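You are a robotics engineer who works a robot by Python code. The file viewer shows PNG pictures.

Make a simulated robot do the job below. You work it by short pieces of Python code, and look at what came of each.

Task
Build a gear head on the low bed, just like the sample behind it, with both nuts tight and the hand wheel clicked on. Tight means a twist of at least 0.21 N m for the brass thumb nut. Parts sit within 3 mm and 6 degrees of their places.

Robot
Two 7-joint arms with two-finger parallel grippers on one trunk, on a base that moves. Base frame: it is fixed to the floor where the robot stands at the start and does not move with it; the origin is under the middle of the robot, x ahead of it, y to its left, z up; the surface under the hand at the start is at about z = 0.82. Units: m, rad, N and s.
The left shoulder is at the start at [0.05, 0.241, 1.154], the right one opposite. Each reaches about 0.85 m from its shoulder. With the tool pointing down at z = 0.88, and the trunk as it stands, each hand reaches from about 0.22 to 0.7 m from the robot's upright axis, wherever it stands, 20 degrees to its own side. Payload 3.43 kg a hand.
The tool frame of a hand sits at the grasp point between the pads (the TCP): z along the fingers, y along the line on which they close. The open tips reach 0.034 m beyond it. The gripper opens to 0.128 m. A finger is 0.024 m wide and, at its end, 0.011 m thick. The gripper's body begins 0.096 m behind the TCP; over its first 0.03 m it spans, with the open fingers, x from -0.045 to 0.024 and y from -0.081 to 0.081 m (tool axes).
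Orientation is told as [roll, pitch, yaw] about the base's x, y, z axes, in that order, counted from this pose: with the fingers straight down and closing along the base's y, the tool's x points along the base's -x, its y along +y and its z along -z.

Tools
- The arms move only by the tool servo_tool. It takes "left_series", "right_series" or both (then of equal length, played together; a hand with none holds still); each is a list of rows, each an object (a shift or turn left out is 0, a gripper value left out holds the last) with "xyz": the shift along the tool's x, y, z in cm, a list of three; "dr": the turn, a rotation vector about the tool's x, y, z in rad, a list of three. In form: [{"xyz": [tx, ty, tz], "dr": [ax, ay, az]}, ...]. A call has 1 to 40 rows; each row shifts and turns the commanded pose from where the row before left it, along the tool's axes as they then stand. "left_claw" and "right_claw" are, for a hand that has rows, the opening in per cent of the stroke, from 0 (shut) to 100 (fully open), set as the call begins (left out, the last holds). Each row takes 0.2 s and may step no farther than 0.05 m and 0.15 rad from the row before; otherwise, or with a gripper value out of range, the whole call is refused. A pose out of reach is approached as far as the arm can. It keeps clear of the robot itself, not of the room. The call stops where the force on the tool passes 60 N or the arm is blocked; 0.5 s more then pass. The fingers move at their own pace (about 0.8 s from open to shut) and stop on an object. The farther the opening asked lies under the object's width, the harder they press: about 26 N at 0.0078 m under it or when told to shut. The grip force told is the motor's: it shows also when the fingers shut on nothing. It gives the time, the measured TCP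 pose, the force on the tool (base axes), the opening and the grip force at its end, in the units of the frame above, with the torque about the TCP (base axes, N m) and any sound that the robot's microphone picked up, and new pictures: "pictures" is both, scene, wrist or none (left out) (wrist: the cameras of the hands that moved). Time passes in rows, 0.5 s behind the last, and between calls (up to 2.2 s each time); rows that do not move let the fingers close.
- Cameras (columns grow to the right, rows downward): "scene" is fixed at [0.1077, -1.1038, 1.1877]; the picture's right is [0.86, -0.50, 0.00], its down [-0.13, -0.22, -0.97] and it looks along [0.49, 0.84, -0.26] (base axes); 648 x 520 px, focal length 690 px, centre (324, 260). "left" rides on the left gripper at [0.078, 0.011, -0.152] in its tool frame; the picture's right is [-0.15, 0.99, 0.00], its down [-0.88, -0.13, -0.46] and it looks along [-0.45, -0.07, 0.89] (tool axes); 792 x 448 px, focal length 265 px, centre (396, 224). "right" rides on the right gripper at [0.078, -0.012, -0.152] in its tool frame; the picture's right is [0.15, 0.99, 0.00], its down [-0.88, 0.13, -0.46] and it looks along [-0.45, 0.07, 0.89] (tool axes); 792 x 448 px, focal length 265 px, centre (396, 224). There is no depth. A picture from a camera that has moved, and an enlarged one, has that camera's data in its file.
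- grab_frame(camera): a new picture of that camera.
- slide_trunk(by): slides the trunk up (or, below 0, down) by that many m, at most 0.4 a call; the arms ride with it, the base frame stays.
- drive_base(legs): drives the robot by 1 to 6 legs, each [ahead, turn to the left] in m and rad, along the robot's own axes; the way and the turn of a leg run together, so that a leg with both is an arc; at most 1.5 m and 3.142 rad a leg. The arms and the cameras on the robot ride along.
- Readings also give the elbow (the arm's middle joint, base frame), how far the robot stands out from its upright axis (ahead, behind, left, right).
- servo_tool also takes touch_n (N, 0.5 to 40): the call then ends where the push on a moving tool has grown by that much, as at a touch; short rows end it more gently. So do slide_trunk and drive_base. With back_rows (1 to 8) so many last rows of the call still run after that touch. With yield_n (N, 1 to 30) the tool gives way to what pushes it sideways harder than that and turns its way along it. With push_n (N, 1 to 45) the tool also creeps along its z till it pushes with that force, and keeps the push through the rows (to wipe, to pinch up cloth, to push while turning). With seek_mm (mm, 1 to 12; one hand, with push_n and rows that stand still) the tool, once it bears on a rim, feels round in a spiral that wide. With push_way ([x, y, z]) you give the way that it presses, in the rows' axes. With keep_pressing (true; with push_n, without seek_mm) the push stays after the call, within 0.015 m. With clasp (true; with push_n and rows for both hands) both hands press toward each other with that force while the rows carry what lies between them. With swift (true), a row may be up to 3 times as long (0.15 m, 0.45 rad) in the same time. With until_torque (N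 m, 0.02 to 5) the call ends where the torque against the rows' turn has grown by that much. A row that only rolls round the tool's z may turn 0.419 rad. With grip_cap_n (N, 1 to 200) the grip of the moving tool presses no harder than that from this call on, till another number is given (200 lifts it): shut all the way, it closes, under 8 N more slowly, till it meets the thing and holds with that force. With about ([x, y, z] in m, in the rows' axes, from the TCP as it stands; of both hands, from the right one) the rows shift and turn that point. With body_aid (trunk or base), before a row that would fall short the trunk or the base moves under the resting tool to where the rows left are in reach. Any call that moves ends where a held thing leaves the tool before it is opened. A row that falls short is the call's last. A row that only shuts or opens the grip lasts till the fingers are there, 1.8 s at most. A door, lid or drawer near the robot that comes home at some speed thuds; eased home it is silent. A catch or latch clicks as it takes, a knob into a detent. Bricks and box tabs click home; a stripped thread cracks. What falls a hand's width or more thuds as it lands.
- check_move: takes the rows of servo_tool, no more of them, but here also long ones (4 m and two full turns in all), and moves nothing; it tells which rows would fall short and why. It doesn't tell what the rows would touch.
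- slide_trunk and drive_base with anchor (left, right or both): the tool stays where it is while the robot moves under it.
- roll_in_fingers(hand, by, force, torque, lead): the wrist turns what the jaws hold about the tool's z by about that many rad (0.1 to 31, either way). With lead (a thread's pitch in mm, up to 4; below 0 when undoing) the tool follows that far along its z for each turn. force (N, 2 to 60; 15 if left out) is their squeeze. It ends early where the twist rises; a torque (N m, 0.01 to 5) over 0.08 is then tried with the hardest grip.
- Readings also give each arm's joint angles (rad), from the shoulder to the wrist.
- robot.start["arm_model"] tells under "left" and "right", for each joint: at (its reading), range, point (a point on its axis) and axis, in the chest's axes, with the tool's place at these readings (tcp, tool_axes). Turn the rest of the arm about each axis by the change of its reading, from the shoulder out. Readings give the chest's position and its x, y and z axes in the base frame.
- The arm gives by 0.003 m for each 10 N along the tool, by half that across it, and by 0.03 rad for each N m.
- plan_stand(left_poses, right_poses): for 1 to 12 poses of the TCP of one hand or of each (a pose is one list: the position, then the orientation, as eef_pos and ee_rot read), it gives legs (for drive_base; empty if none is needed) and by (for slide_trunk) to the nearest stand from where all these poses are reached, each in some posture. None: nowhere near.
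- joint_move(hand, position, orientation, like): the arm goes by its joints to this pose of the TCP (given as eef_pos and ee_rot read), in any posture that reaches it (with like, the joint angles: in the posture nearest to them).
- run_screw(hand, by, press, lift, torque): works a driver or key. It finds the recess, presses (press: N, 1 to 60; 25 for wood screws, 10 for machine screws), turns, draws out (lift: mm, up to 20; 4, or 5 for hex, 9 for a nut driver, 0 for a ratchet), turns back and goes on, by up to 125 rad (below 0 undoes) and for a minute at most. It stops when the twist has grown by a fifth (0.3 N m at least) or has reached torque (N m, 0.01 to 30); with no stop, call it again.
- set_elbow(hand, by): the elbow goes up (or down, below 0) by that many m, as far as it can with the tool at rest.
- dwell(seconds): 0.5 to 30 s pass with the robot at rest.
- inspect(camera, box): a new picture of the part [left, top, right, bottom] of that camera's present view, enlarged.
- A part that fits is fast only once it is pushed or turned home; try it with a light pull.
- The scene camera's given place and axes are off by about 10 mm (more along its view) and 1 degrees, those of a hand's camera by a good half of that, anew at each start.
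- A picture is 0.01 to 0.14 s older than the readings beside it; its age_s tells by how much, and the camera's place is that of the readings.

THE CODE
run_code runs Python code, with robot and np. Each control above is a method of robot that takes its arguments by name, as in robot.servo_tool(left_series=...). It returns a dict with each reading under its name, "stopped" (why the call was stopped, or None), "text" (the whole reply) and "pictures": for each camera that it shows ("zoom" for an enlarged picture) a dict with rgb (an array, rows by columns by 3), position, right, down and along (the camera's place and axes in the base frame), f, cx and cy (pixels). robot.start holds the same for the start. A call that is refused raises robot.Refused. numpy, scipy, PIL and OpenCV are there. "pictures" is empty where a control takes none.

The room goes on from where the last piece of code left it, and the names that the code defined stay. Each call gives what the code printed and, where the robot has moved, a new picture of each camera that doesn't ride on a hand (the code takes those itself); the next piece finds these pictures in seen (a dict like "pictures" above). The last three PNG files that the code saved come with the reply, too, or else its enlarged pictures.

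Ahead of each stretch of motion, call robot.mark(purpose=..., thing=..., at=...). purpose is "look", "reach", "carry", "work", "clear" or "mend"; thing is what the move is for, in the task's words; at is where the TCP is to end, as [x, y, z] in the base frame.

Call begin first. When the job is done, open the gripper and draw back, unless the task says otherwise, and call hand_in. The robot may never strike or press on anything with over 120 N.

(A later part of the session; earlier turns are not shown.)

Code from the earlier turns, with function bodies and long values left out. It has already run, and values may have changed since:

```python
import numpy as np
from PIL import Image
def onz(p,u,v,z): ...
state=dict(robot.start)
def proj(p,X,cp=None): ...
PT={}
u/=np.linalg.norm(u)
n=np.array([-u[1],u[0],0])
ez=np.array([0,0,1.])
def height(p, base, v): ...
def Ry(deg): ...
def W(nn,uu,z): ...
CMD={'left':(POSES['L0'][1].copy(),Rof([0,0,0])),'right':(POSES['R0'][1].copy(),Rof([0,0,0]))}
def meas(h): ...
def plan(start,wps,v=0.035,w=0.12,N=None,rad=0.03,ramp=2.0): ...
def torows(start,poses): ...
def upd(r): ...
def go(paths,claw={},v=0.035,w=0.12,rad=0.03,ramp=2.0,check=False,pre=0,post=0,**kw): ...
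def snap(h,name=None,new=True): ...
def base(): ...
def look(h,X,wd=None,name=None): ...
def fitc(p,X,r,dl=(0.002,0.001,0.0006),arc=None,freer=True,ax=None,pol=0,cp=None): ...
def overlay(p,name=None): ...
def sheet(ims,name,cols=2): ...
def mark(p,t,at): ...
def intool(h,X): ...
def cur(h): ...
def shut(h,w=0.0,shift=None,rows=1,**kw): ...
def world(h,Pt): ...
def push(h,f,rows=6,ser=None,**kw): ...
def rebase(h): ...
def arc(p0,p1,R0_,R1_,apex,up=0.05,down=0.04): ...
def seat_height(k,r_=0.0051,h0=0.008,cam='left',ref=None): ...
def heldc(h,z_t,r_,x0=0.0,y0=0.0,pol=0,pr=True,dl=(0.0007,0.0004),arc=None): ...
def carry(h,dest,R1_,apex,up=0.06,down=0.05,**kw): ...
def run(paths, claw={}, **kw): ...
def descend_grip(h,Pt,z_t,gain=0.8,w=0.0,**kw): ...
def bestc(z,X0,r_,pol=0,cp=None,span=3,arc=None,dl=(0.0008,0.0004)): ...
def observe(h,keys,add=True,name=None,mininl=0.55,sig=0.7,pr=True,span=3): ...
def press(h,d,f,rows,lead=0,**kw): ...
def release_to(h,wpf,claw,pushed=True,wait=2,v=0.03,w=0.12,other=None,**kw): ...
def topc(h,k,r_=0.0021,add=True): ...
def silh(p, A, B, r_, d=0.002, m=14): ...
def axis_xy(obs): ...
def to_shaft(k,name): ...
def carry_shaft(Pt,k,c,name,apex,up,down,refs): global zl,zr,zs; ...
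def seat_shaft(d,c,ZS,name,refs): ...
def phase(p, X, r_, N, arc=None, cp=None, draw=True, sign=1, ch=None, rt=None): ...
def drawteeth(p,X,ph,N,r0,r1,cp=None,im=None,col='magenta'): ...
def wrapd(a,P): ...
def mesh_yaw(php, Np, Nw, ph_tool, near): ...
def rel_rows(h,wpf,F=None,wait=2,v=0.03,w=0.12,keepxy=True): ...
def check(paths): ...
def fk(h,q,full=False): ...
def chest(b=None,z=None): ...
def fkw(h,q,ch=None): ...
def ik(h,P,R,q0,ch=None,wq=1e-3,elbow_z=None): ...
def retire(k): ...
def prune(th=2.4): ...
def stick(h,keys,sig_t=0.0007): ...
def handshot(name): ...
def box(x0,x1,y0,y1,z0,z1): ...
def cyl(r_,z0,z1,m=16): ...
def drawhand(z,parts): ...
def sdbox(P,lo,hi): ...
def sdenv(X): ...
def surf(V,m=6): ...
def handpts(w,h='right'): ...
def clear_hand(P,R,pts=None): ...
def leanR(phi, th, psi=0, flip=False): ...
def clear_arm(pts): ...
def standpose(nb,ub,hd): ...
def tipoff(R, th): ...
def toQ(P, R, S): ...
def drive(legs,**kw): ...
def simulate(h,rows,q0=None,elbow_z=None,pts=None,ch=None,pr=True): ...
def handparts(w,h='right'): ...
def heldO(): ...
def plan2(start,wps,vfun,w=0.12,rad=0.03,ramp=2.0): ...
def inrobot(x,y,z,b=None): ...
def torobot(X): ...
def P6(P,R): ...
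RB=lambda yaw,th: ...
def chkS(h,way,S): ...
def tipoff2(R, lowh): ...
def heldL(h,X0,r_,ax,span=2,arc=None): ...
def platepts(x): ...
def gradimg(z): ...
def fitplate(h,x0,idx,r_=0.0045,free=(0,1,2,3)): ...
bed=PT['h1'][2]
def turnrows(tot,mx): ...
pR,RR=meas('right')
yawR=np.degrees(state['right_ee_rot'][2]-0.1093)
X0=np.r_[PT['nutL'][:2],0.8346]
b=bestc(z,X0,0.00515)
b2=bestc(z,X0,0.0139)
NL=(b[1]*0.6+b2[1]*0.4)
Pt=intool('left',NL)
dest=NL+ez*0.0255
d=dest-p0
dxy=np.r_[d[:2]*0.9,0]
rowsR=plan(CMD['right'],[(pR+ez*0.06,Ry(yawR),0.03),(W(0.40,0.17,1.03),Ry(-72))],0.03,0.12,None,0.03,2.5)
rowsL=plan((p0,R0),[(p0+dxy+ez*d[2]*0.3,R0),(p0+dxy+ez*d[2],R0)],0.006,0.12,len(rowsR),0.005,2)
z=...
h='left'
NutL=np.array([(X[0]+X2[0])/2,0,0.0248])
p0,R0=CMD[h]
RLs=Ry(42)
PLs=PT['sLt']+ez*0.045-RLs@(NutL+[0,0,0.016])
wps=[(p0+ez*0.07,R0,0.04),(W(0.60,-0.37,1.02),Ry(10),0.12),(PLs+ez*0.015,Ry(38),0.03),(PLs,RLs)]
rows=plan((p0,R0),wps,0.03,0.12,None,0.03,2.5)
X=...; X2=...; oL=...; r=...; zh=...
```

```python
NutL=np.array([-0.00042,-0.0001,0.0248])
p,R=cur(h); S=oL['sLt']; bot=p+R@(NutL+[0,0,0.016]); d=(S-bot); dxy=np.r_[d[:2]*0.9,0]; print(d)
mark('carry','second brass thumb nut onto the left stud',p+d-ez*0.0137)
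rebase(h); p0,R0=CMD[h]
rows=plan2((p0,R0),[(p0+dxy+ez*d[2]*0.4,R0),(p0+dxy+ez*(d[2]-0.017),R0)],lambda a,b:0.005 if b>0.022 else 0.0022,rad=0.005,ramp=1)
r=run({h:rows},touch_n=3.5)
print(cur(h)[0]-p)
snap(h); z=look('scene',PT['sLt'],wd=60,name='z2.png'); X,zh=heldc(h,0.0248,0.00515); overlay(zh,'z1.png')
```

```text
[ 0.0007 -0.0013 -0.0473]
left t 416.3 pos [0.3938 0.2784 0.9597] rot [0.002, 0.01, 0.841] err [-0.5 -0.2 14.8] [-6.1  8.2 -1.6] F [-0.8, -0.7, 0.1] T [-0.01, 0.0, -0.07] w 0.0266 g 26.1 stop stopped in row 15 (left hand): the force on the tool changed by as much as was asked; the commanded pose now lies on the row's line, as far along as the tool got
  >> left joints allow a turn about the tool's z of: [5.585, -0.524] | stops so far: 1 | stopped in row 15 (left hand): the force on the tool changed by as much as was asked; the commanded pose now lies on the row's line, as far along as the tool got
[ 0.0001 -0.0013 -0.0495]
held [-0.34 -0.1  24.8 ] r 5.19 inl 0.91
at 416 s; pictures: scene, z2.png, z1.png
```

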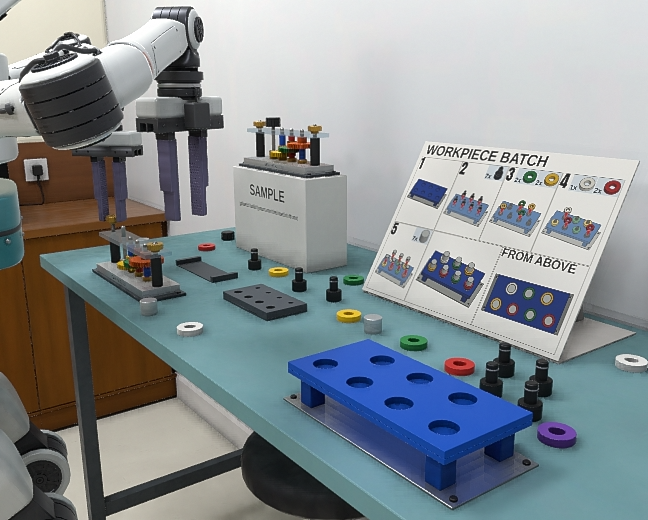

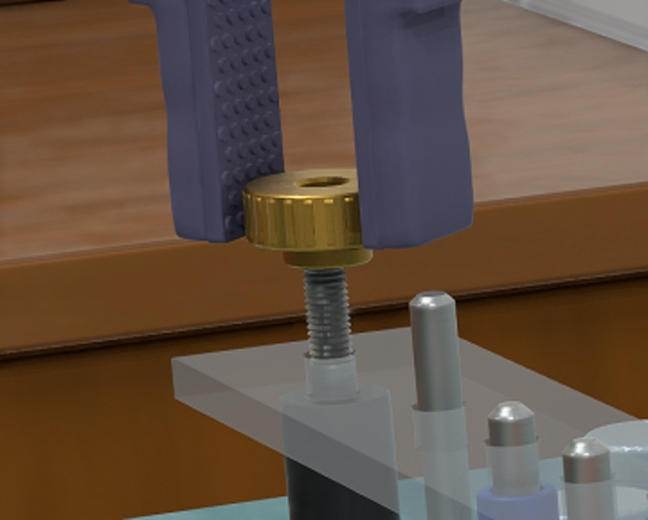

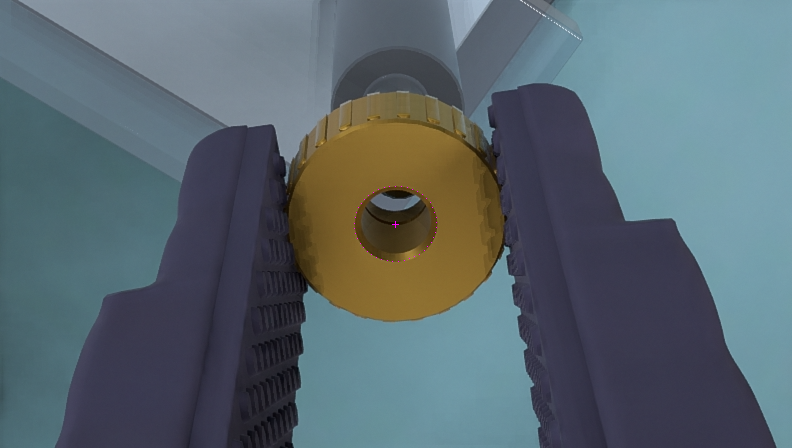

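```python
p,R=cur(h); bot=p+R@(NutL+[0,0,0.016]); Sx=np.r_[bot[:2],0]
zh['ov']=[]
e,P,c=silh(zh,Sx+ez*0.865,Sx+ez*0.888,0.010); print('pillar vs nut axis, wrist',e,c*1000)
overlay(zh,'z1.png')
z['ov']=[]; S0=np.r_[PT['sLt'][:2],0]
e1,P1,c1=silh(z,S0+ez*0.905,S0+ez*0.916,0.0039); e2,P2,c2=silh(z,S0+ez*0.9195,S0+ez*0.9215,0.008); print(e1,c1*1000,c2*1000); overlay(z,'z2.png')
```

```text
pillar vs nut axis, wrist [-0.6744  0.7384  0.    ] 0.925
[-0.9774  0.2113  0.    ] 0.05000000000000013 -0.9
at 416 s; pictures: z1.png, z2.png
```

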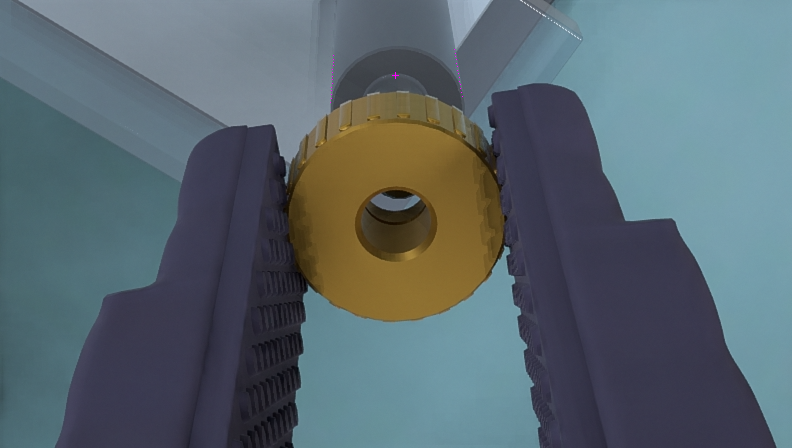

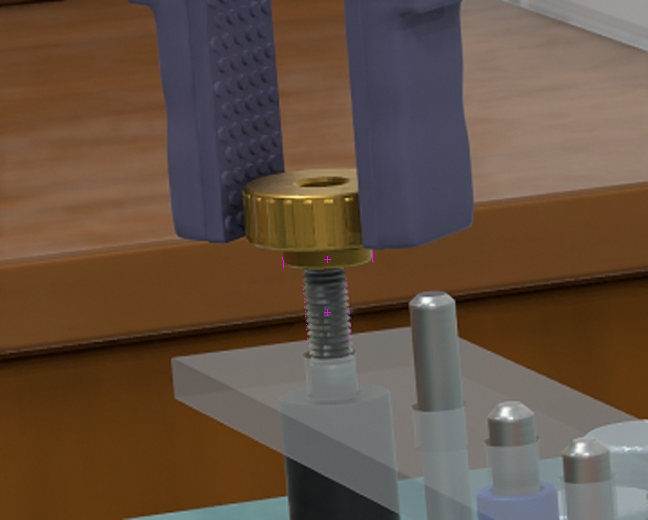

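```python
CMD[h]=(np.r_[CMD[h][0][:2],p[2]],CMD[h][1]); p0,R0=CMD[h]; dd=np.array([-0.00075,0.00035,0])
r=go({h:[(p0+dd-ez*0.0008,R0),(p0+dd-ez*0.0145,R0)]},v=0.0018,ramp=1,rad=0.0005,touch_n=4)
print(cur(h)[0]-p)
snap(h); z=look('scene',PT['sLt'],wd=60,name='z2.png'); X,zh=heldc(h,0.0248,0.00515); overlay(zh,'z1.png')
```

```text
left t 418.4 pos [0.3919 0.2801 0.9477] rot [0.002, 0.008, 0.841] err [-1.7  1.2  2.5] [-4.6  6.8 -1.6] F [-0.1, 1.0, 2.8] T [0.02, 0.03, 0.0] w 0.0266 g 25.6 stop None
  >> left joints allow a turn about the tool's z of: [5.585, -0.524] | stops so far: 1
[-0.0019  0.0017 -0.012 ]
held [-0.29 -0.05 24.8 ] r 5.18 inl 0.98
at 418 s; pictures: scene, z2.png, z1.png
```

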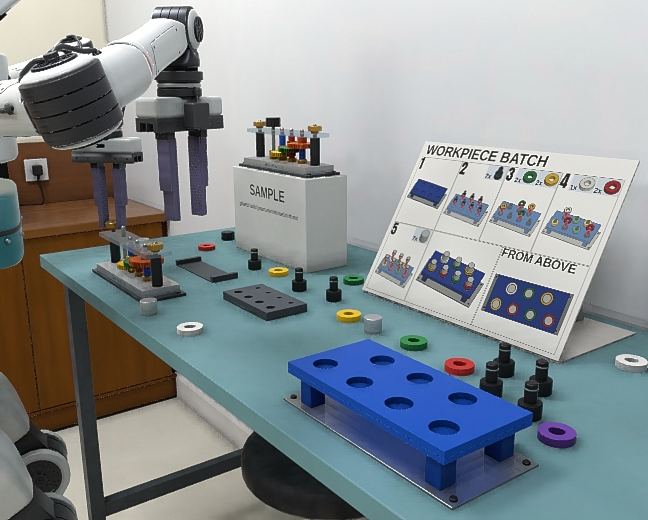

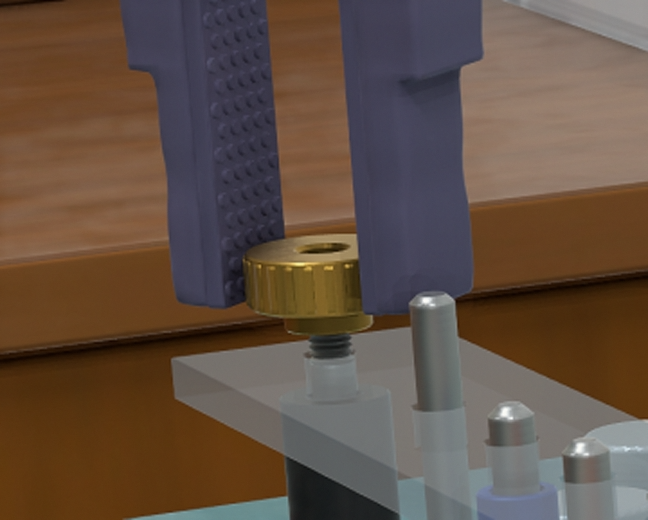

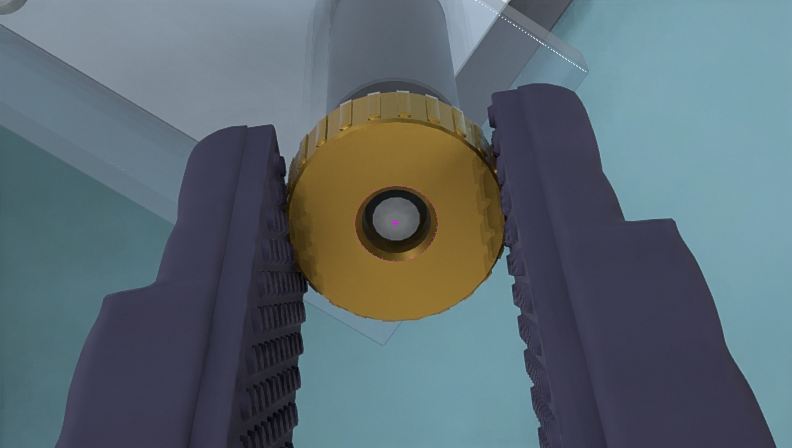

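```python
p=cur(h)[0].copy()
ser=turnrows(4.2,0.3)
t=robot.check_move(left_series=ser)['text']; print(t)
if 'every row' in t:
    mark('work','second brass thumb nut on the left stud',p-ez*0.001)
    r=push(h,4,ser=ser,about=[-0.0003,0,0.033],until_torque=0.15)
    print(cur(h)[0]-p, state['left_joint angles'])
    snap(h); z=look('scene',PT['sLt'],wd=60,name='z2.png'); X,zh=heldc(h,0.0248,0.00515); overlay(zh,'z1.png')
```

```text
every row is in reach
left t 422.1 pos [0.3931 0.2788 0.9474] rot [0.001, -0.007, 2.922] err [-0.5 -0.1  2.2] [   7.7    3.7 2079.4] F [-0.9, 0.1, 3.0] T [-0.05, -0.01, 0.03] w 0.0266 g 25.8 stop None
  >> left joints allow a turn about the tool's z of: [1.222, -4.712] | stops so far: 1
[ 0.0012 -0.0013 -0.0003] [1.663, 0.689, -1.559, 2.304, 1.677, -1.574, -1.642]
held [-0.45 -0.07 24.8 ] r 5.15 inl 1.0
at 422 s; pictures: scene, z2.png, z1.png
```

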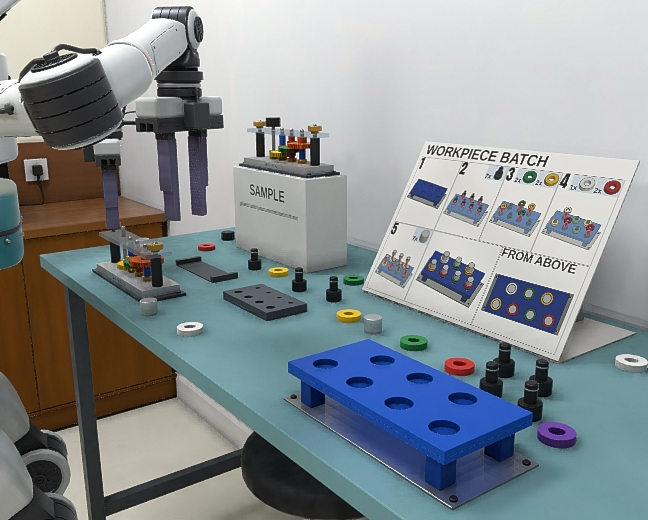

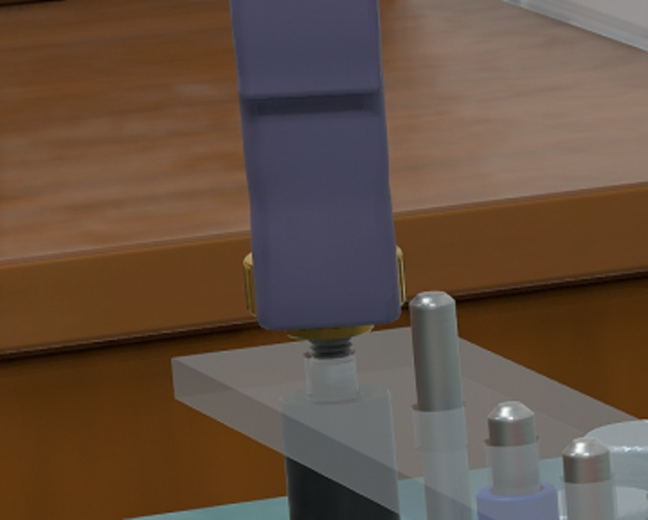

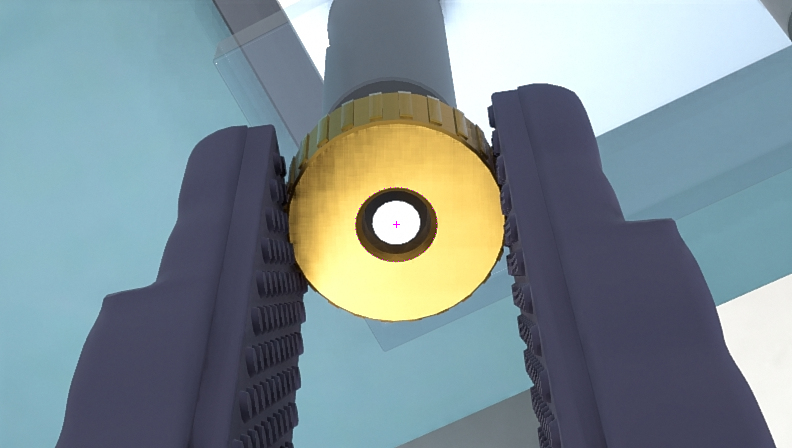

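```python
mark('work','tighten the brass thumb nut on the left stud',cur(h)[0]-ez*0.004)
r=robot.roll_in_fingers(hand='left',by=26,force=15,torque=0.32,lead=1.25); upd(r)
print({k:v for k,v in r.items() if not k.startswith(('right','chest','text'))})
snap(h); z=look('scene',PT['sLt']-ez*0.012,wd=40,name='z2.png')
X,zh=heldc(h,0.024,0.00515,x0=0); overlay(zh,'z1.png')
```

```text
{'stopped': None, 'time_s': 489.4, 'left_eef_pos': [0.3935, 0.2784, 0.9431], 'left_ee_rot': [-0.008, -0.01, 2.04], 'left_ft_force': [0.1, 1.3, -0.8], 'left_mean force': [0.21, -0.04, -0.45], 'left_ft_torque': [0.02, -0.02, 0.0], 'left_gripper_width': 0.0418, 'left_grasp_force': 0.0, 'left_joint angles': [1.295, 0.625, -1.203, 2.309, 1.538, -1.88, -2.501], 'left_elbow': [0.4221, 0.5628, 1.0893], 'trunk travel left (down, up)': [-0.327, 0.074], 'robot x, y, heading': [0.0771, 0.1861, -0.108], 'stands out': [0.437, 0.28, 0.474, 0.576], 'stops so far': 1, 'fingers rolled': 19.722, 'strokes': 7, 'pictures': {}}
held [ 0.44 -0.07 24.  ] r 5.12 inl 1.0
at 489 s; pictures: scene, z2.png, z1.png
```

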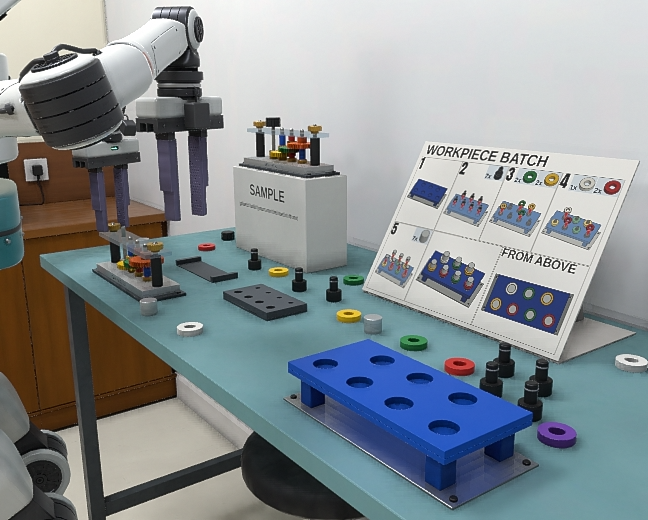

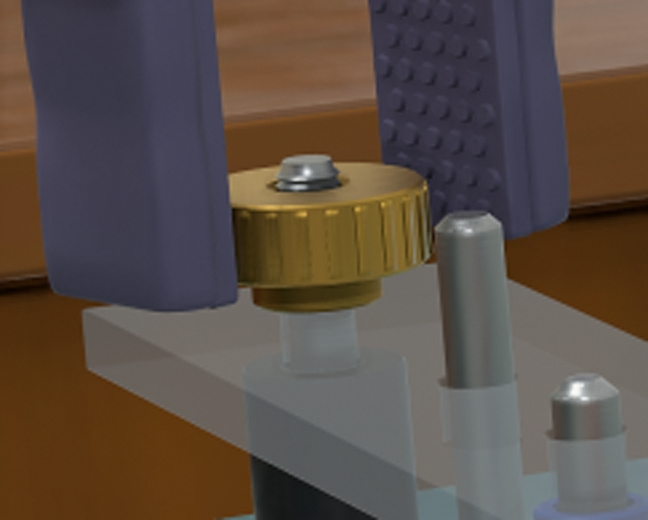

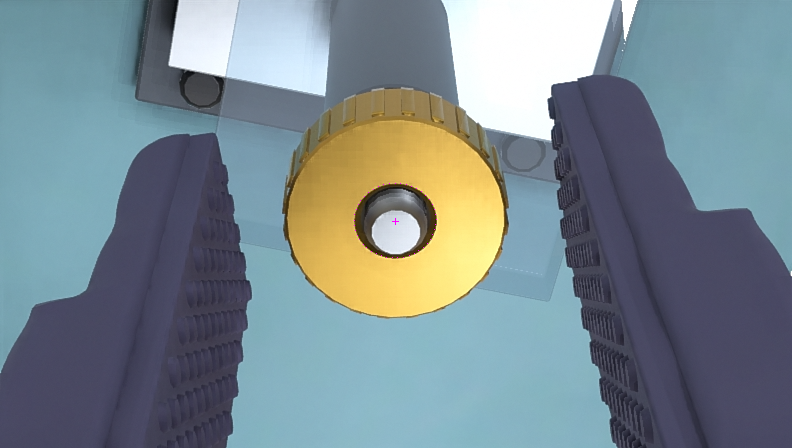

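```python
r=robot.roll_in_fingers(hand='left',by=7,force=15,torque=0.32,lead=1.25); upd(r)
print({k:v for k,v in r.items() if not k.startswith(('right','chest','text'))})
snap(h,'l.png'); z=look('scene',PT['sLt']-ez*0.012,wd=40,name='z2.png')
X,zh=heldc(h,0.024,0.00515,x0=0); overlay(zh,'z1.png')
```

```text
{'stopped': 'the twist at the wrist rose to the torque asked for', 'time_s': 523.4, 'left_eef_pos': [0.3926, 0.2778, 0.9416], 'left_ee_rot': [-0.002, -0.002, 2.63], 'left_ft_force': [0.8, -0.4, 0.1], 'left_mean force': [-0.11, 0.2, -0.18], 'left_ft_torque': [0.0, -0.03, 0.01], 'left_gripper_width': 0.0413, 'left_grasp_force': 0.1, 'left_joint angles': [1.267, 0.623, -1.178, 2.309, 1.529, -1.894, -1.92], 'left_elbow': [0.4203, 0.563, 1.0827], 'trunk travel left (down, up)': [-0.327, 0.074], 'robot x, y, heading': [0.0771, 0.1861, -0.108], 'stands out': [0.437, 0.28, 0.474, 0.576], 'stops so far': 1, 'fingers rolled': 5.707, 'strokes': 4, 'pictures': {}}
held [-0.12 -0.08 24.  ] r 5.14 inl 1.0
at 523 s; pictures: scene, l.png, z2.png, z1.png
```

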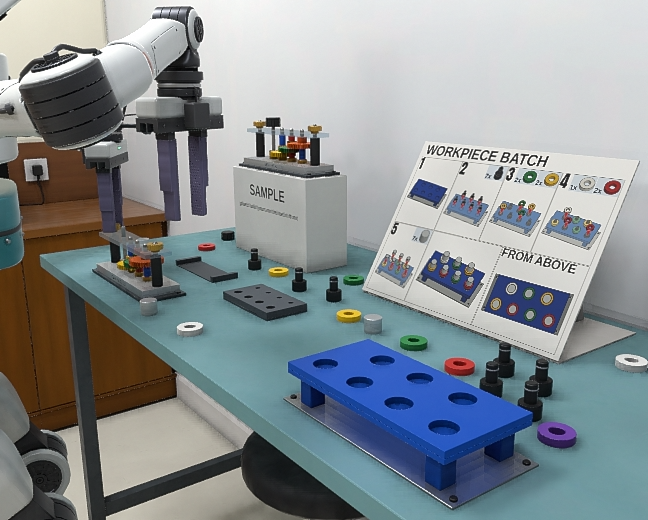

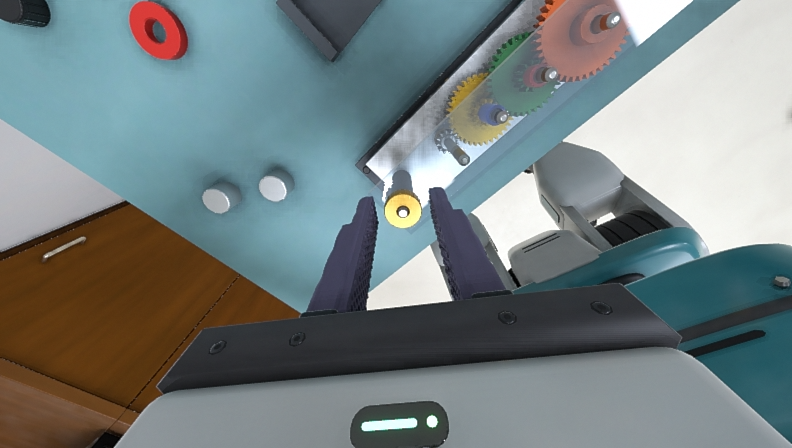

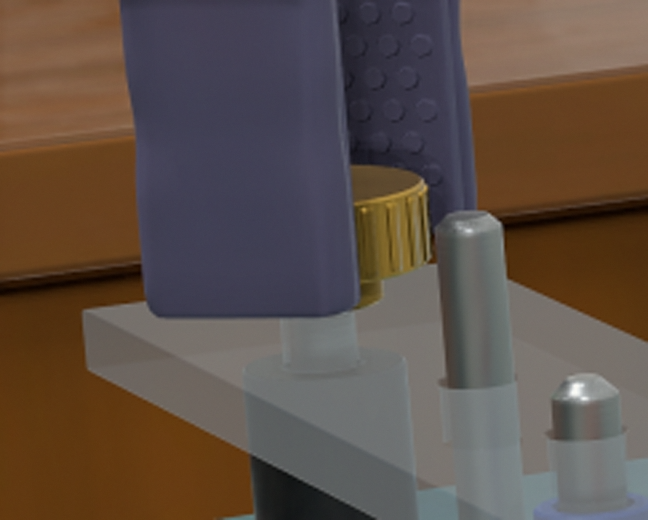

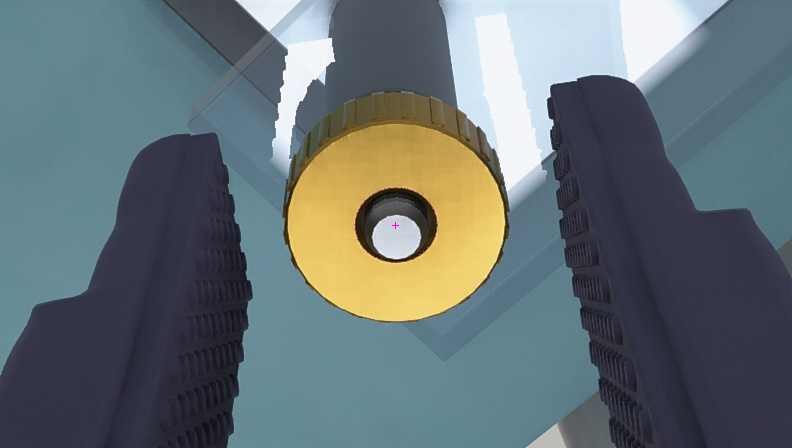

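```python
pL,RL=meas(h); yawL=np.degrees(state['left_ee_rot'][2]-0.1093)-360; CMD[h]=(pL,Ry(yawL)); print(yawL)
WH=np.r_[PT['wheel'][:2],0.8385]; RW=Ry(-90); PW=WH+ez*(0.0195+0.032)
wps=[(pL+ez*0.05,Ry(yawL),0.025),(W(0.58,-0.345,0.99),Ry(-125),0.10),(PW+ez*0.04,RW,0.04),(PW,RW)]
rows=plan(CMD[h],wps,0.03,0.125,None,0.03,2.5); print(max(np.linalg.norm(r_['dr']) for r_ in torows(CMD[h],rows)))
simulate(h,rows,pts=handpts(0.052,h))
if check({h:rows}):
    mark('reach','hand wheel',PW)
    r=run({h:rows},{h:0.052})
    snap(h,'l.png'); z=look(h,WH); b=bestc(z,WH,0.0155); print(b[1],b[2],b[3],intool(h,b[1])*1000); overlay(z,'z1.png')
    z3=look('scene',WH+ez*0.01,wd=60,name='z2.png')
```

```text
-215.57452858137341
0.12701717000602353
{'box': (41, 22), 'sbed': (52, 21), 'sample': (55, 23)} ik 0.0 [ 1.32  0.62 -1.17  1.05  1.27 -1.68 -0.98]
24 rows: every row is in reach
left t 528.7 pos [0.7011 0.4367 0.8898] rot [0.002, 0.005, -1.468] err [ 1.8  0.8 -0.2] [ 5.2 -1.5 -6.7] F [0.1, 0.6, 0.0] T [-0.03, 0.01, 0.01] w 0.0524 g 0.1 stop None
  >> left joints allow a turn about the tool's z of: [1.92, -4.014] | stops so far: 1
[0.6979 0.4343 0.8385] 0.01551519985221008 0.6888888888888889 [-2.3466 -3.5533 51.2819]
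at 529 s; pictures: scene, l.png, z1.png, z2.png
```

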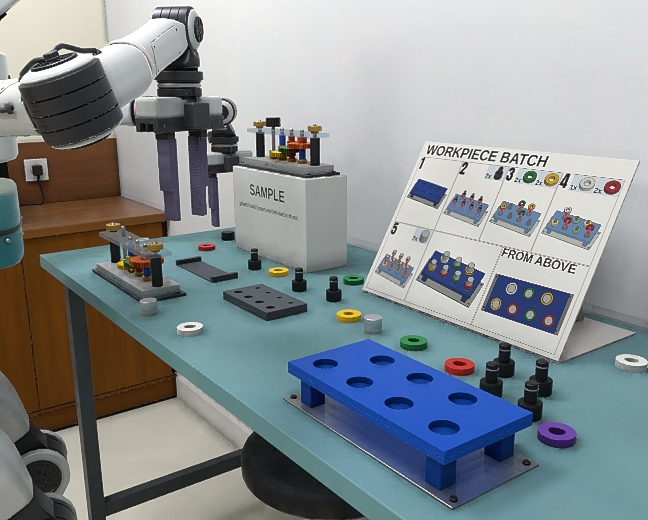

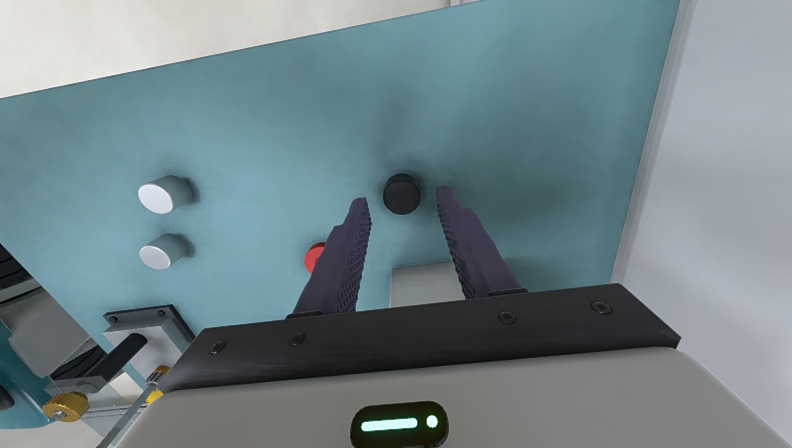

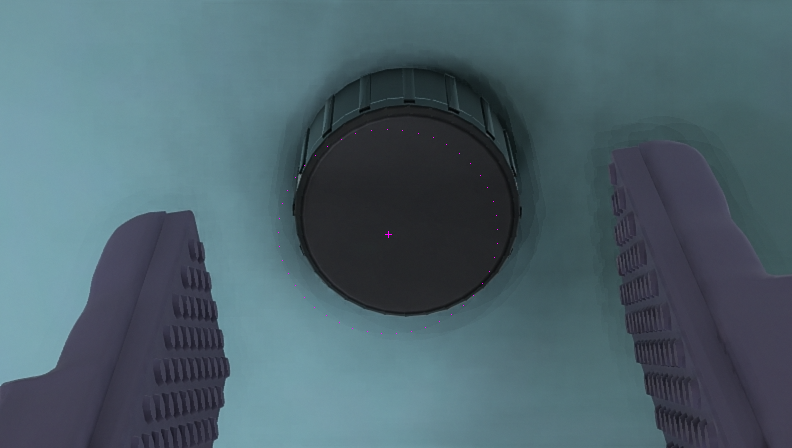

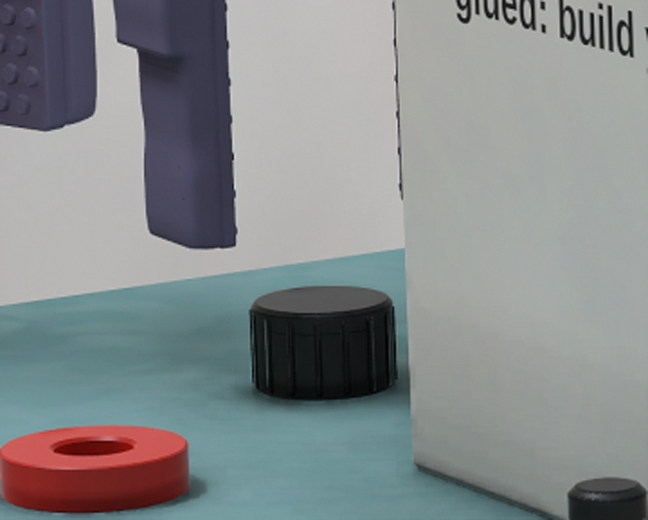

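```python
X0=onz(z,407,213,0.8385); z['ov']=[]
Xa,ra,ia=fitc(z,X0,0.015,dl=(0.0006,0.0004)); Xb,rb,ib=fitc(z,X0-ez*0.001,0.016,dl=(0.0006,0.0004))
print(intool(h,Xa)*1000,ra,ia,intool(h,Xb)*1000,rb,ib)
im=overlay(z).crop((270,50,550,340)).resize((840,870),Image.LANCZOS); im.save('z1.png')
z3['ov']=[]; print('scene top',proj(z3,Xa),height(z3,Xa,299))
```

```text
[ 0.0036 -0.6228 51.2995] 0.014697759816206355 0.8666666666666667 [ 0.0766 -0.5887 52.3   ] 0.015876958744217993 0.8333333333333334
scene top [325.6954 297.7681] -0.0002999999999999982
at 529 s; pictures: z1.png
```

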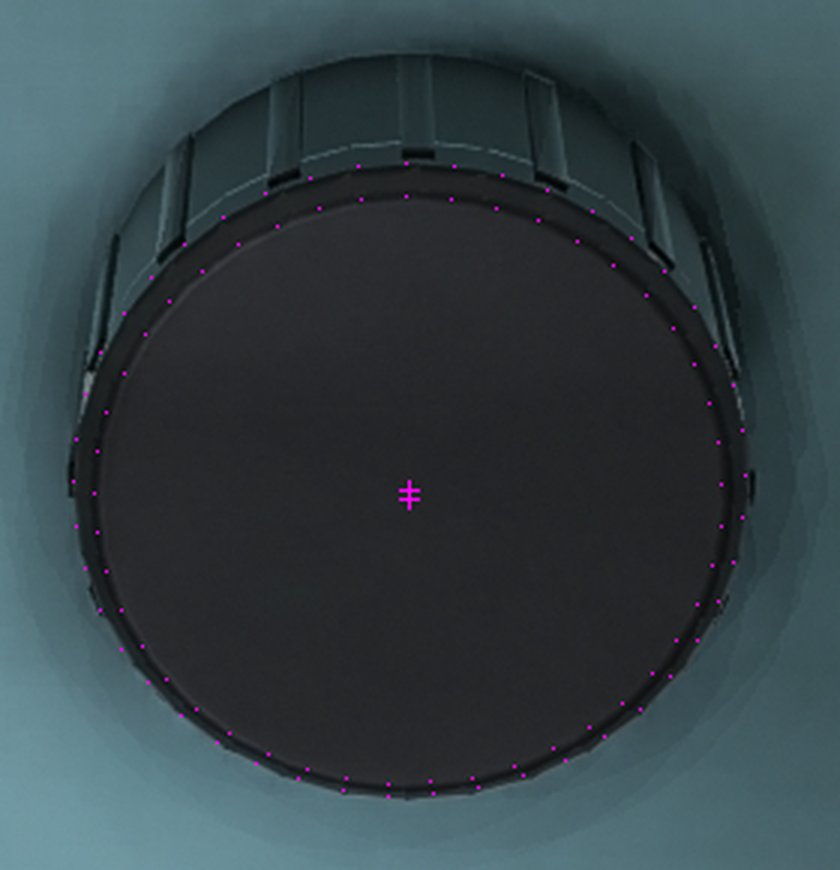

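```python
Pt=intool(h,Xa); mark('reach','hand wheel',Xa+ez*0.020)
ok=descend_grip(h,Pt,0.020,gain=0.9,touch_n=6)
snap(h); 
Xh,zh=heldc(h,0.020,0.0147,dl=(0.0006,0.0004)); Xh2,zh2=heldc(h,0.021,0.0159,dl=(0.0006,0.0004)); sheet([overlay(zh),overlay(zh2)],'z1.png',1)
z3=look('scene',WH,wd=60,name='z2.png'); print(intool(h,Xa)*1000)
```

```text
left t 530.6 pos [0.7006 0.4348 0.8598] rot [0.001, 0.005, -1.469] err [ 0.  -2.   1.3] [ 5.1 -0.5 -7.7] F [1.0, -0.1, -0.9] T [0.0, -0.02, 0.03] w 0.0524 g 0.2 stop None
  >> left joints allow a turn about the tool's z of: [1.92, -4.014] | stops so far: 1
left t 531.4 pos [0.7005 0.4349 0.8596] rot [0.001, 0.005, -1.469] err [-0.1 -1.9  1.1] [ 5.1 -0.5 -7.7] F [1.5, -0.2, -0.3] T [-0.02, 0.03, -0.01] w 0.0308 g 25.8 stop None
  >> left joints allow a turn about the tool's z of: [1.92, -4.014] | stops so far: 1
held [ 0.34 -0.11 20.  ] r 14.7 inl 0.92
held [ 0.47 -0.1  21.  ] r 15.95 inl 0.81
[ 1.8838  0.2382 21.1099]
at 531 s; pictures: scene, z1.png, z2.png
```

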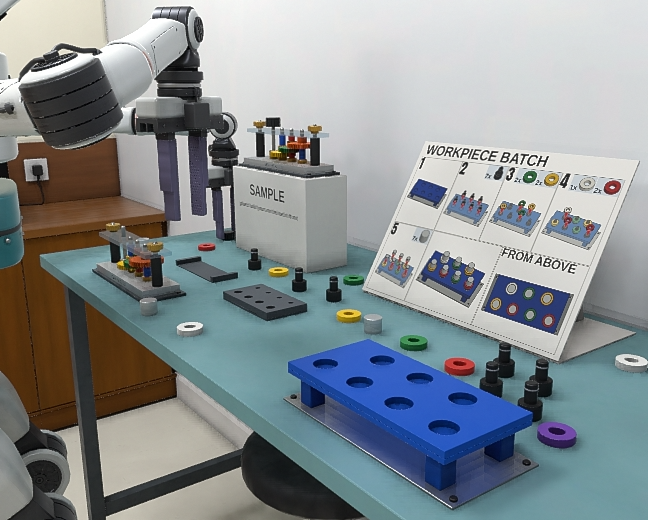

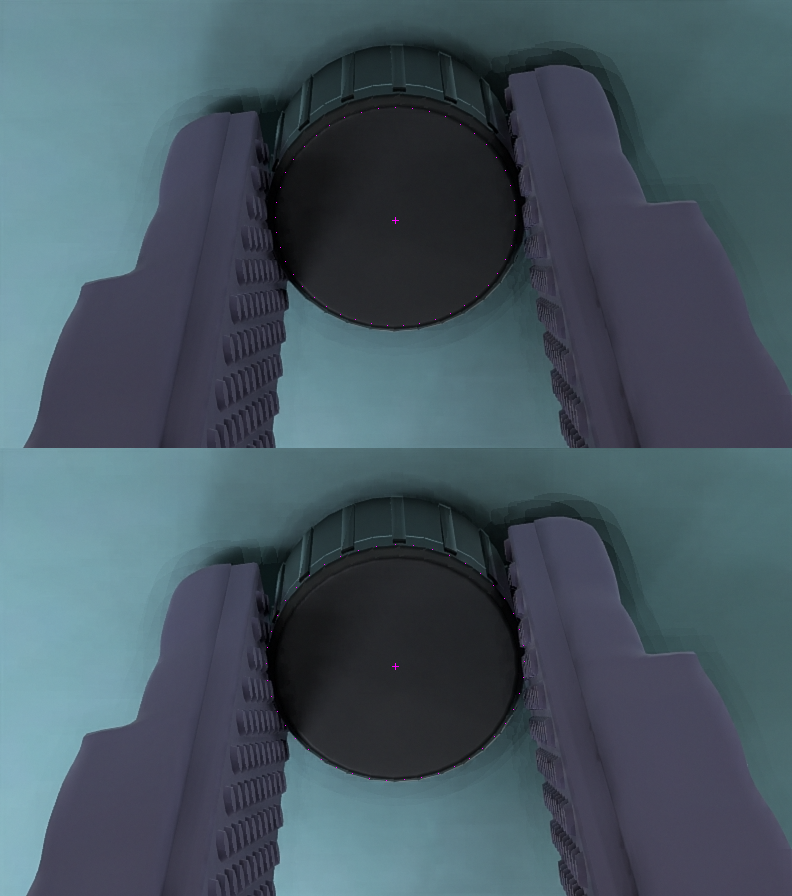

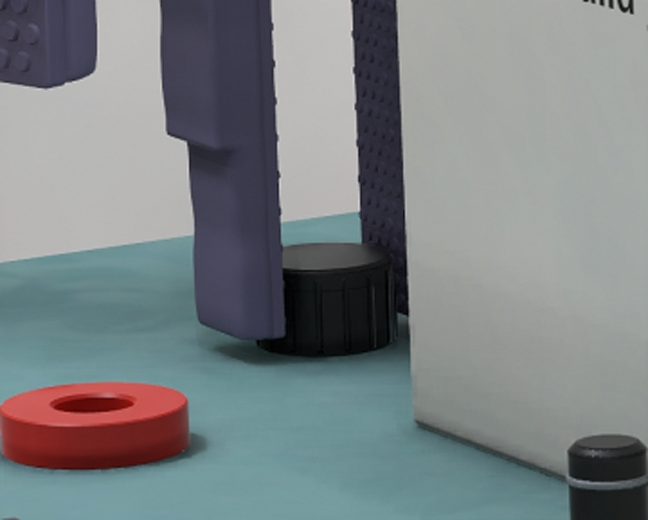

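```python
WhT=np.array([0.00035,-0.0001,0.020]); T1=np.r_[PT['h1'][:2],bed+0.0835]
rebase(h); p0,R0=CMD[h]; PH=T1+ez*0.014-R0@(WhT+[0,0,0.020])
wps=[(p0+ez*0.07,R0,0.04),(W(0.57,-0.31,1.01),R0,0.12),(PH+ez*0.025,R0,0.03),(PH,R0)]
rows=plan((p0,R0),wps,0.03,0.12,None,0.03,2.5); simulate(h,rows,pts=handpts(0.031,h))
print('gap to right hand',np.linalg.norm((PH-meas('right')[0])[:2]))
if check({h:rows}):
    mark('carry','hand wheel to the input shaft',PH)
    r=run({h:rows})
    snap(h,'l.png'); Xh,zh=heldc(h,0.020,0.0147,dl=(0.0006,0.0004))
    oL=observe(h,['sLt'],add=False,name='z1.png'); print(intool(h,oL['sLt'])*1000)
    z3=look('scene',T1+ez*0.005,wd=60,name='z2.png')
```

```text
{'box': (39, 2), 'sbed': (50, 2), 'sample': (50, 4), 'arm_sample': (59, 0)} ik 0.0 [ 1.6   0.48 -1.4   2.17  1.7  -1.71  0.34]
gap to right hand 0.3470778394175879
19 rows: every row is in reach
left t 535.7 pos [0.3987 0.2223 0.9771] rot [0.001, 0.005, -1.469] err [-0.2  0.1  0.2] [ 5.1 -0.5 -7.7] F [-0.1, -0.4, -1.0] T [0.02, 0.02, -0.01] w 0.0306 g 25.9 stop None
  >> left joints allow a turn about the tool's z of: [3.316, -2.618] | stops so far: 1
held [ 0.31 -0.15 20.  ] r 14.72 inl 0.97
left sLt [ 0.8  -0.57  0.  ] r 3.01 inl 1.0 
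[55.6067  0.2876 56.2588]
at 536 s; pictures: scene, l.png, z1.png, z2.png
```

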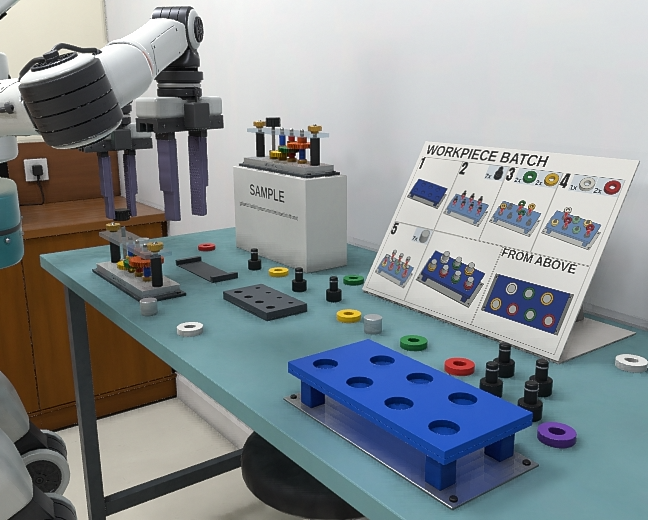

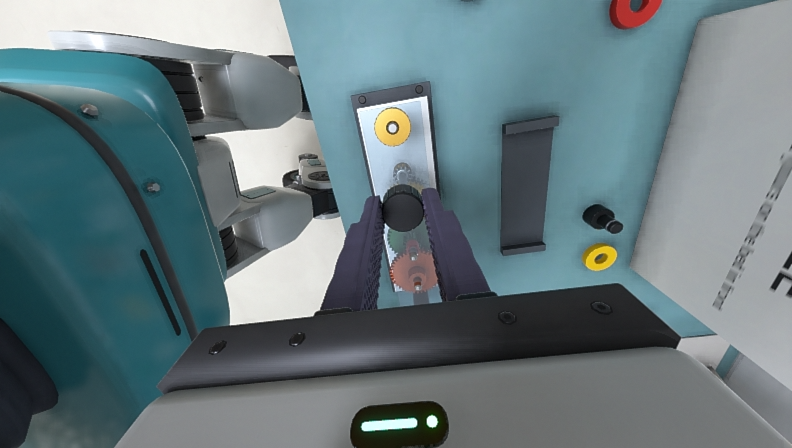

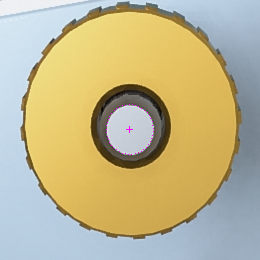

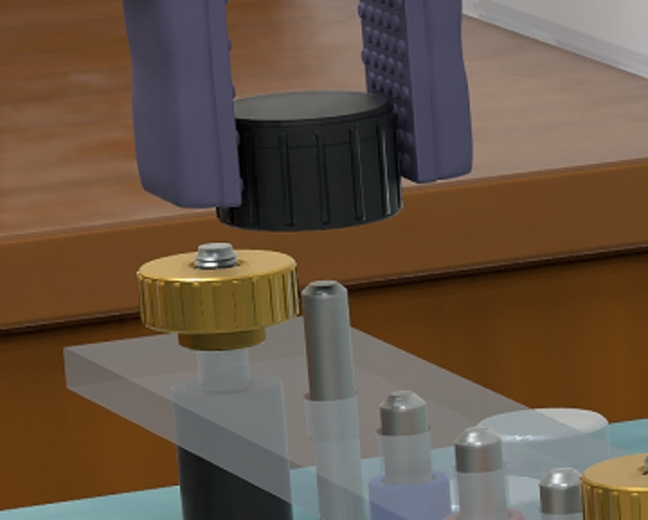

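```python
p,R=cur(h); WhT=np.array([0.00033,-0.00012,0.020]); bot=p+R@(WhT+[0,0,0.020])
Tt=oL['sLt']+n*0.0001+u*0.0567; Tt[2]=T1[2]; print('by stud',(Tt-bot)*1000)
z3['ov']=[]; S0=np.r_[T1[:2],0]
e1,P1,c1=silh(z3,S0+ez*0.908,S0+ez*0.920,0.004); e2,P2,c2=silh(z3,S0+ez*0.9378,S0+ez*0.9392,0.0159,d=0.003); print('scene',e1,c1*1000,c2*1000); overlay(z3,'z2.png')
zz=look(h,S0+ez*0.89); zz['ov']=[]; B0=np.r_[bot[:2],0]
e,P,c=silh(zz,B0+ez*0.872,B0+ez*0.888,0.004); print('wrist',e,c*1000); overlay(zz,'z1.png')
```

```text
by stud [  1.0923  -1.2356 -14.1964]
scene [-0.9746  0.224   0.    ] -0.25 1.1625000000000003
wrist [ 1.     -0.0015  0.    ] 1.2000000000000002
at 536 s; pictures: z2.png, z1.png
```

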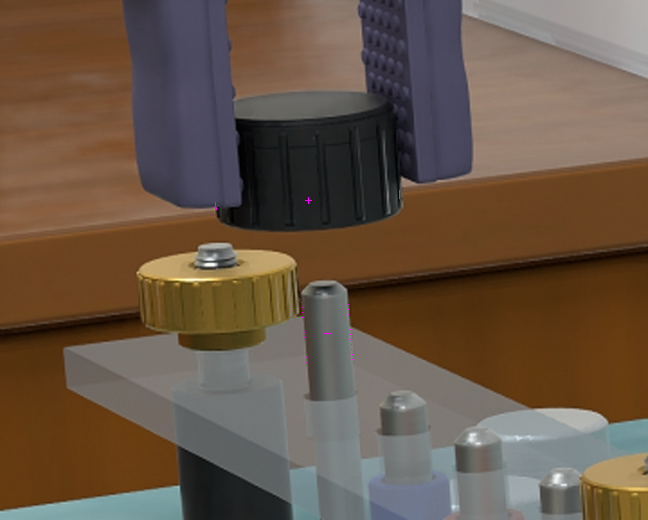

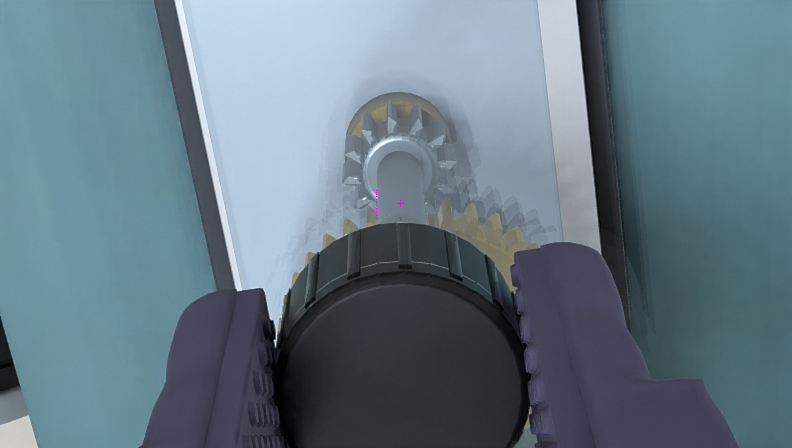

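```python
dxy=np.array([0.00115,-0.0012,0])*0.85
mark('carry','hand wheel onto the input shaft',p+dxy-ez*0.0277)
rebase(h); p0,R0=CMD[h]; pH0=p0.copy()
rows=plan2((p0,R0),[(p0+dxy-ez*0.006,R0),(p0+dxy-ez*0.030,R0)],lambda a,b:0.004 if a<0.009 else 0.002,rad=0.003,ramp=1)
r=run({h:rows},touch_n=5)
print(cur(h)[0]-p)
snap(h); z3=look('scene',T1+ez*0.005,wd=60,name='z2.png'); Xh,zh=heldc(h,0.020,0.0147,dl=(0.0006,0.0004))
```

```text
left t 538.9 pos [0.3998 0.2212 0.9499] rot [0.001, 0.005, -1.469] err [ 0.1 -0.1  2.8] [ 5.1 -0.5 -7.7] F [-0.2, 0.3, 0.6] T [-0.02, -0.01, -0.02] w 0.0306 g 25.8 stop stopped in row 14 (left hand): the force on the tool changed by as much as was asked; the commanded pose now lies on the row's line, as far along as the tool got
  >> left joints allow a turn about the tool's z of: [3.316, -2.618] | stops so far: 1 | stopped in row 14 (left hand): the force on the tool changed by as much as was asked; the commanded pose now lies on the row's line, as far along as the tool got
[ 0.0011 -0.0011 -0.0272]
held [ 0.31 -0.15 20.  ] r 14.72 inl 0.97
at 539 s; pictures: scene, z2.png
```

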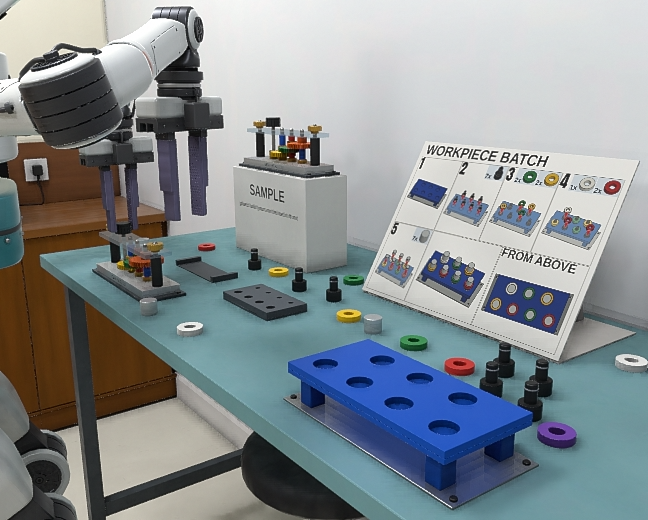

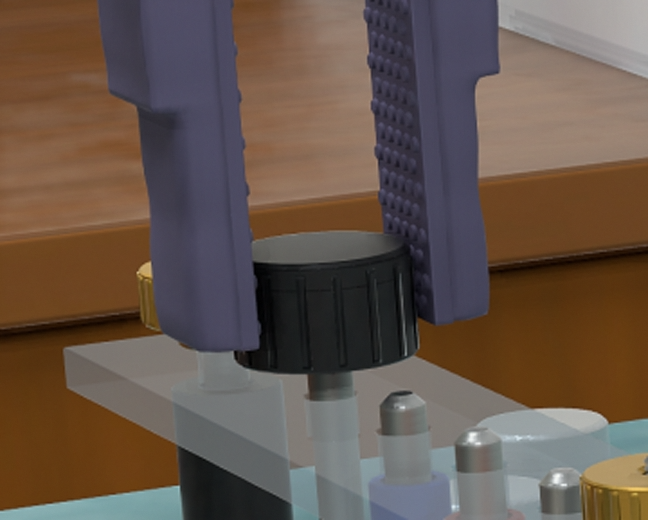

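```python
p=cur(h)[0].copy(); CMD[h]=(np.r_[CMD[h][0][:2],p[2]],CMD[h][1]); zb=z3
mark('work','press the hand wheel home',p-ez*0.001)
r=push(h,18,rows=8)
print(cur(h)[0]-p,{k:v for k,v in r.items() if 'sound' in k.lower() or 'heard' in k.lower() or 'mic' in k.lower()})
snap(h); z3=look('scene',T1+ez*0.005,wd=60,name='z2.png'); Xh,zh=heldc(h,0.020,0.0147,dl=(0.0006,0.0004))
```

```text
left t 540.7 pos [0.3977 0.2225 0.9479] rot [0.008, 0.004, -1.469] err [-2.   1.2 -2. ] [ 4.8 -7.5 -7.7] F [0.9, 1.9, 19.9] T [0.08, 0.0, 0.03] w 0.0308 g 26.5 stop None
  >> left joints allow a turn about the tool's z of: [3.316, -2.618] | heard: snap | stops so far: 1
[-0.0021  0.0013 -0.002 ] {'heard': 'snap'}
held [ 0.27 -0.13 20.  ] r 14.71 inl 0.96
at 541 s; pictures: scene, z2.png
```

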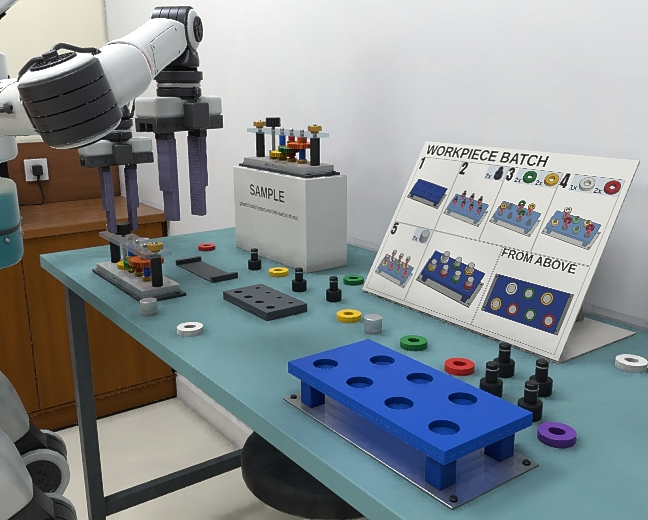

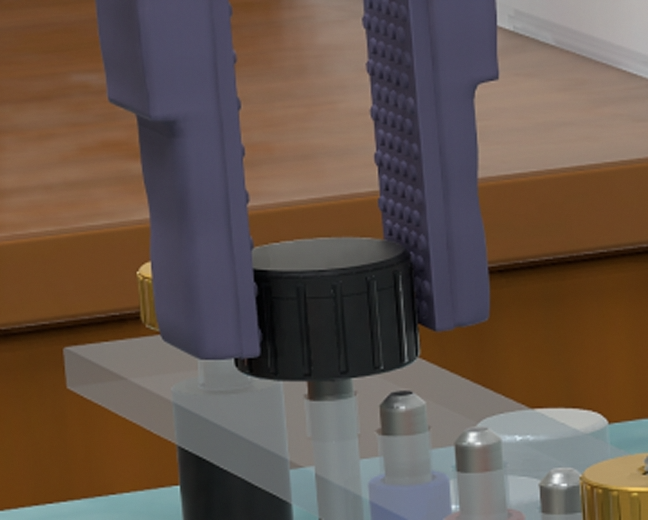

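```python
pin=np.r_[PT['h1'][:2],bed+0.014]
za=look('scene',pin,wd=40); zwa=look(h,pin,wd=80)
pz=cur(h)[0].copy(); F=state['left_ft_force'][2]+0.6
CMD[h]=(np.r_[CMD[h][0][:2],pz[2]-(F*0.00039+0.001)],CMD[h][1]); p0,R0=CMD[h]
mark('work','light pull on the hand wheel',pz+ez*0.002)
r=go({h:[(np.r_[p0[:2],pz[2]+0.002],R0)]},v=0.003,ramp=1,post=2)
print(cur(h)[0]-pz,r.get('left_mean force'))
snap(h); zb=look('scene',pin,wd=40); zwb=look(h,pin,wd=80)
sheet([Image.fromarray(a['rgb']) for a in (za,zb,zwa,zwb)],'z1.png')
z3=look('scene',T1+ez*0.005,wd=60,name='z2.png')
```

```text
left t 542.2 pos [0.3991 0.2212 0.9522] rot [0.002, 0.006, -1.47] err [-0.6 -0.1  2.3] [ 6.2 -1.4 -8.7] F [0.8, 0.6, -0.1] T [-0.02, 0.01, 0.0] w 0.0307 g 25.9 stop None
  >> left joints allow a turn about the tool's z of: [3.316, -2.618] | stops so far: 1
[ 0.0014 -0.0013  0.0043] [0.25, 0.39, -0.89]
at 542 s; pictures: scene, z1.png, z2.png
```

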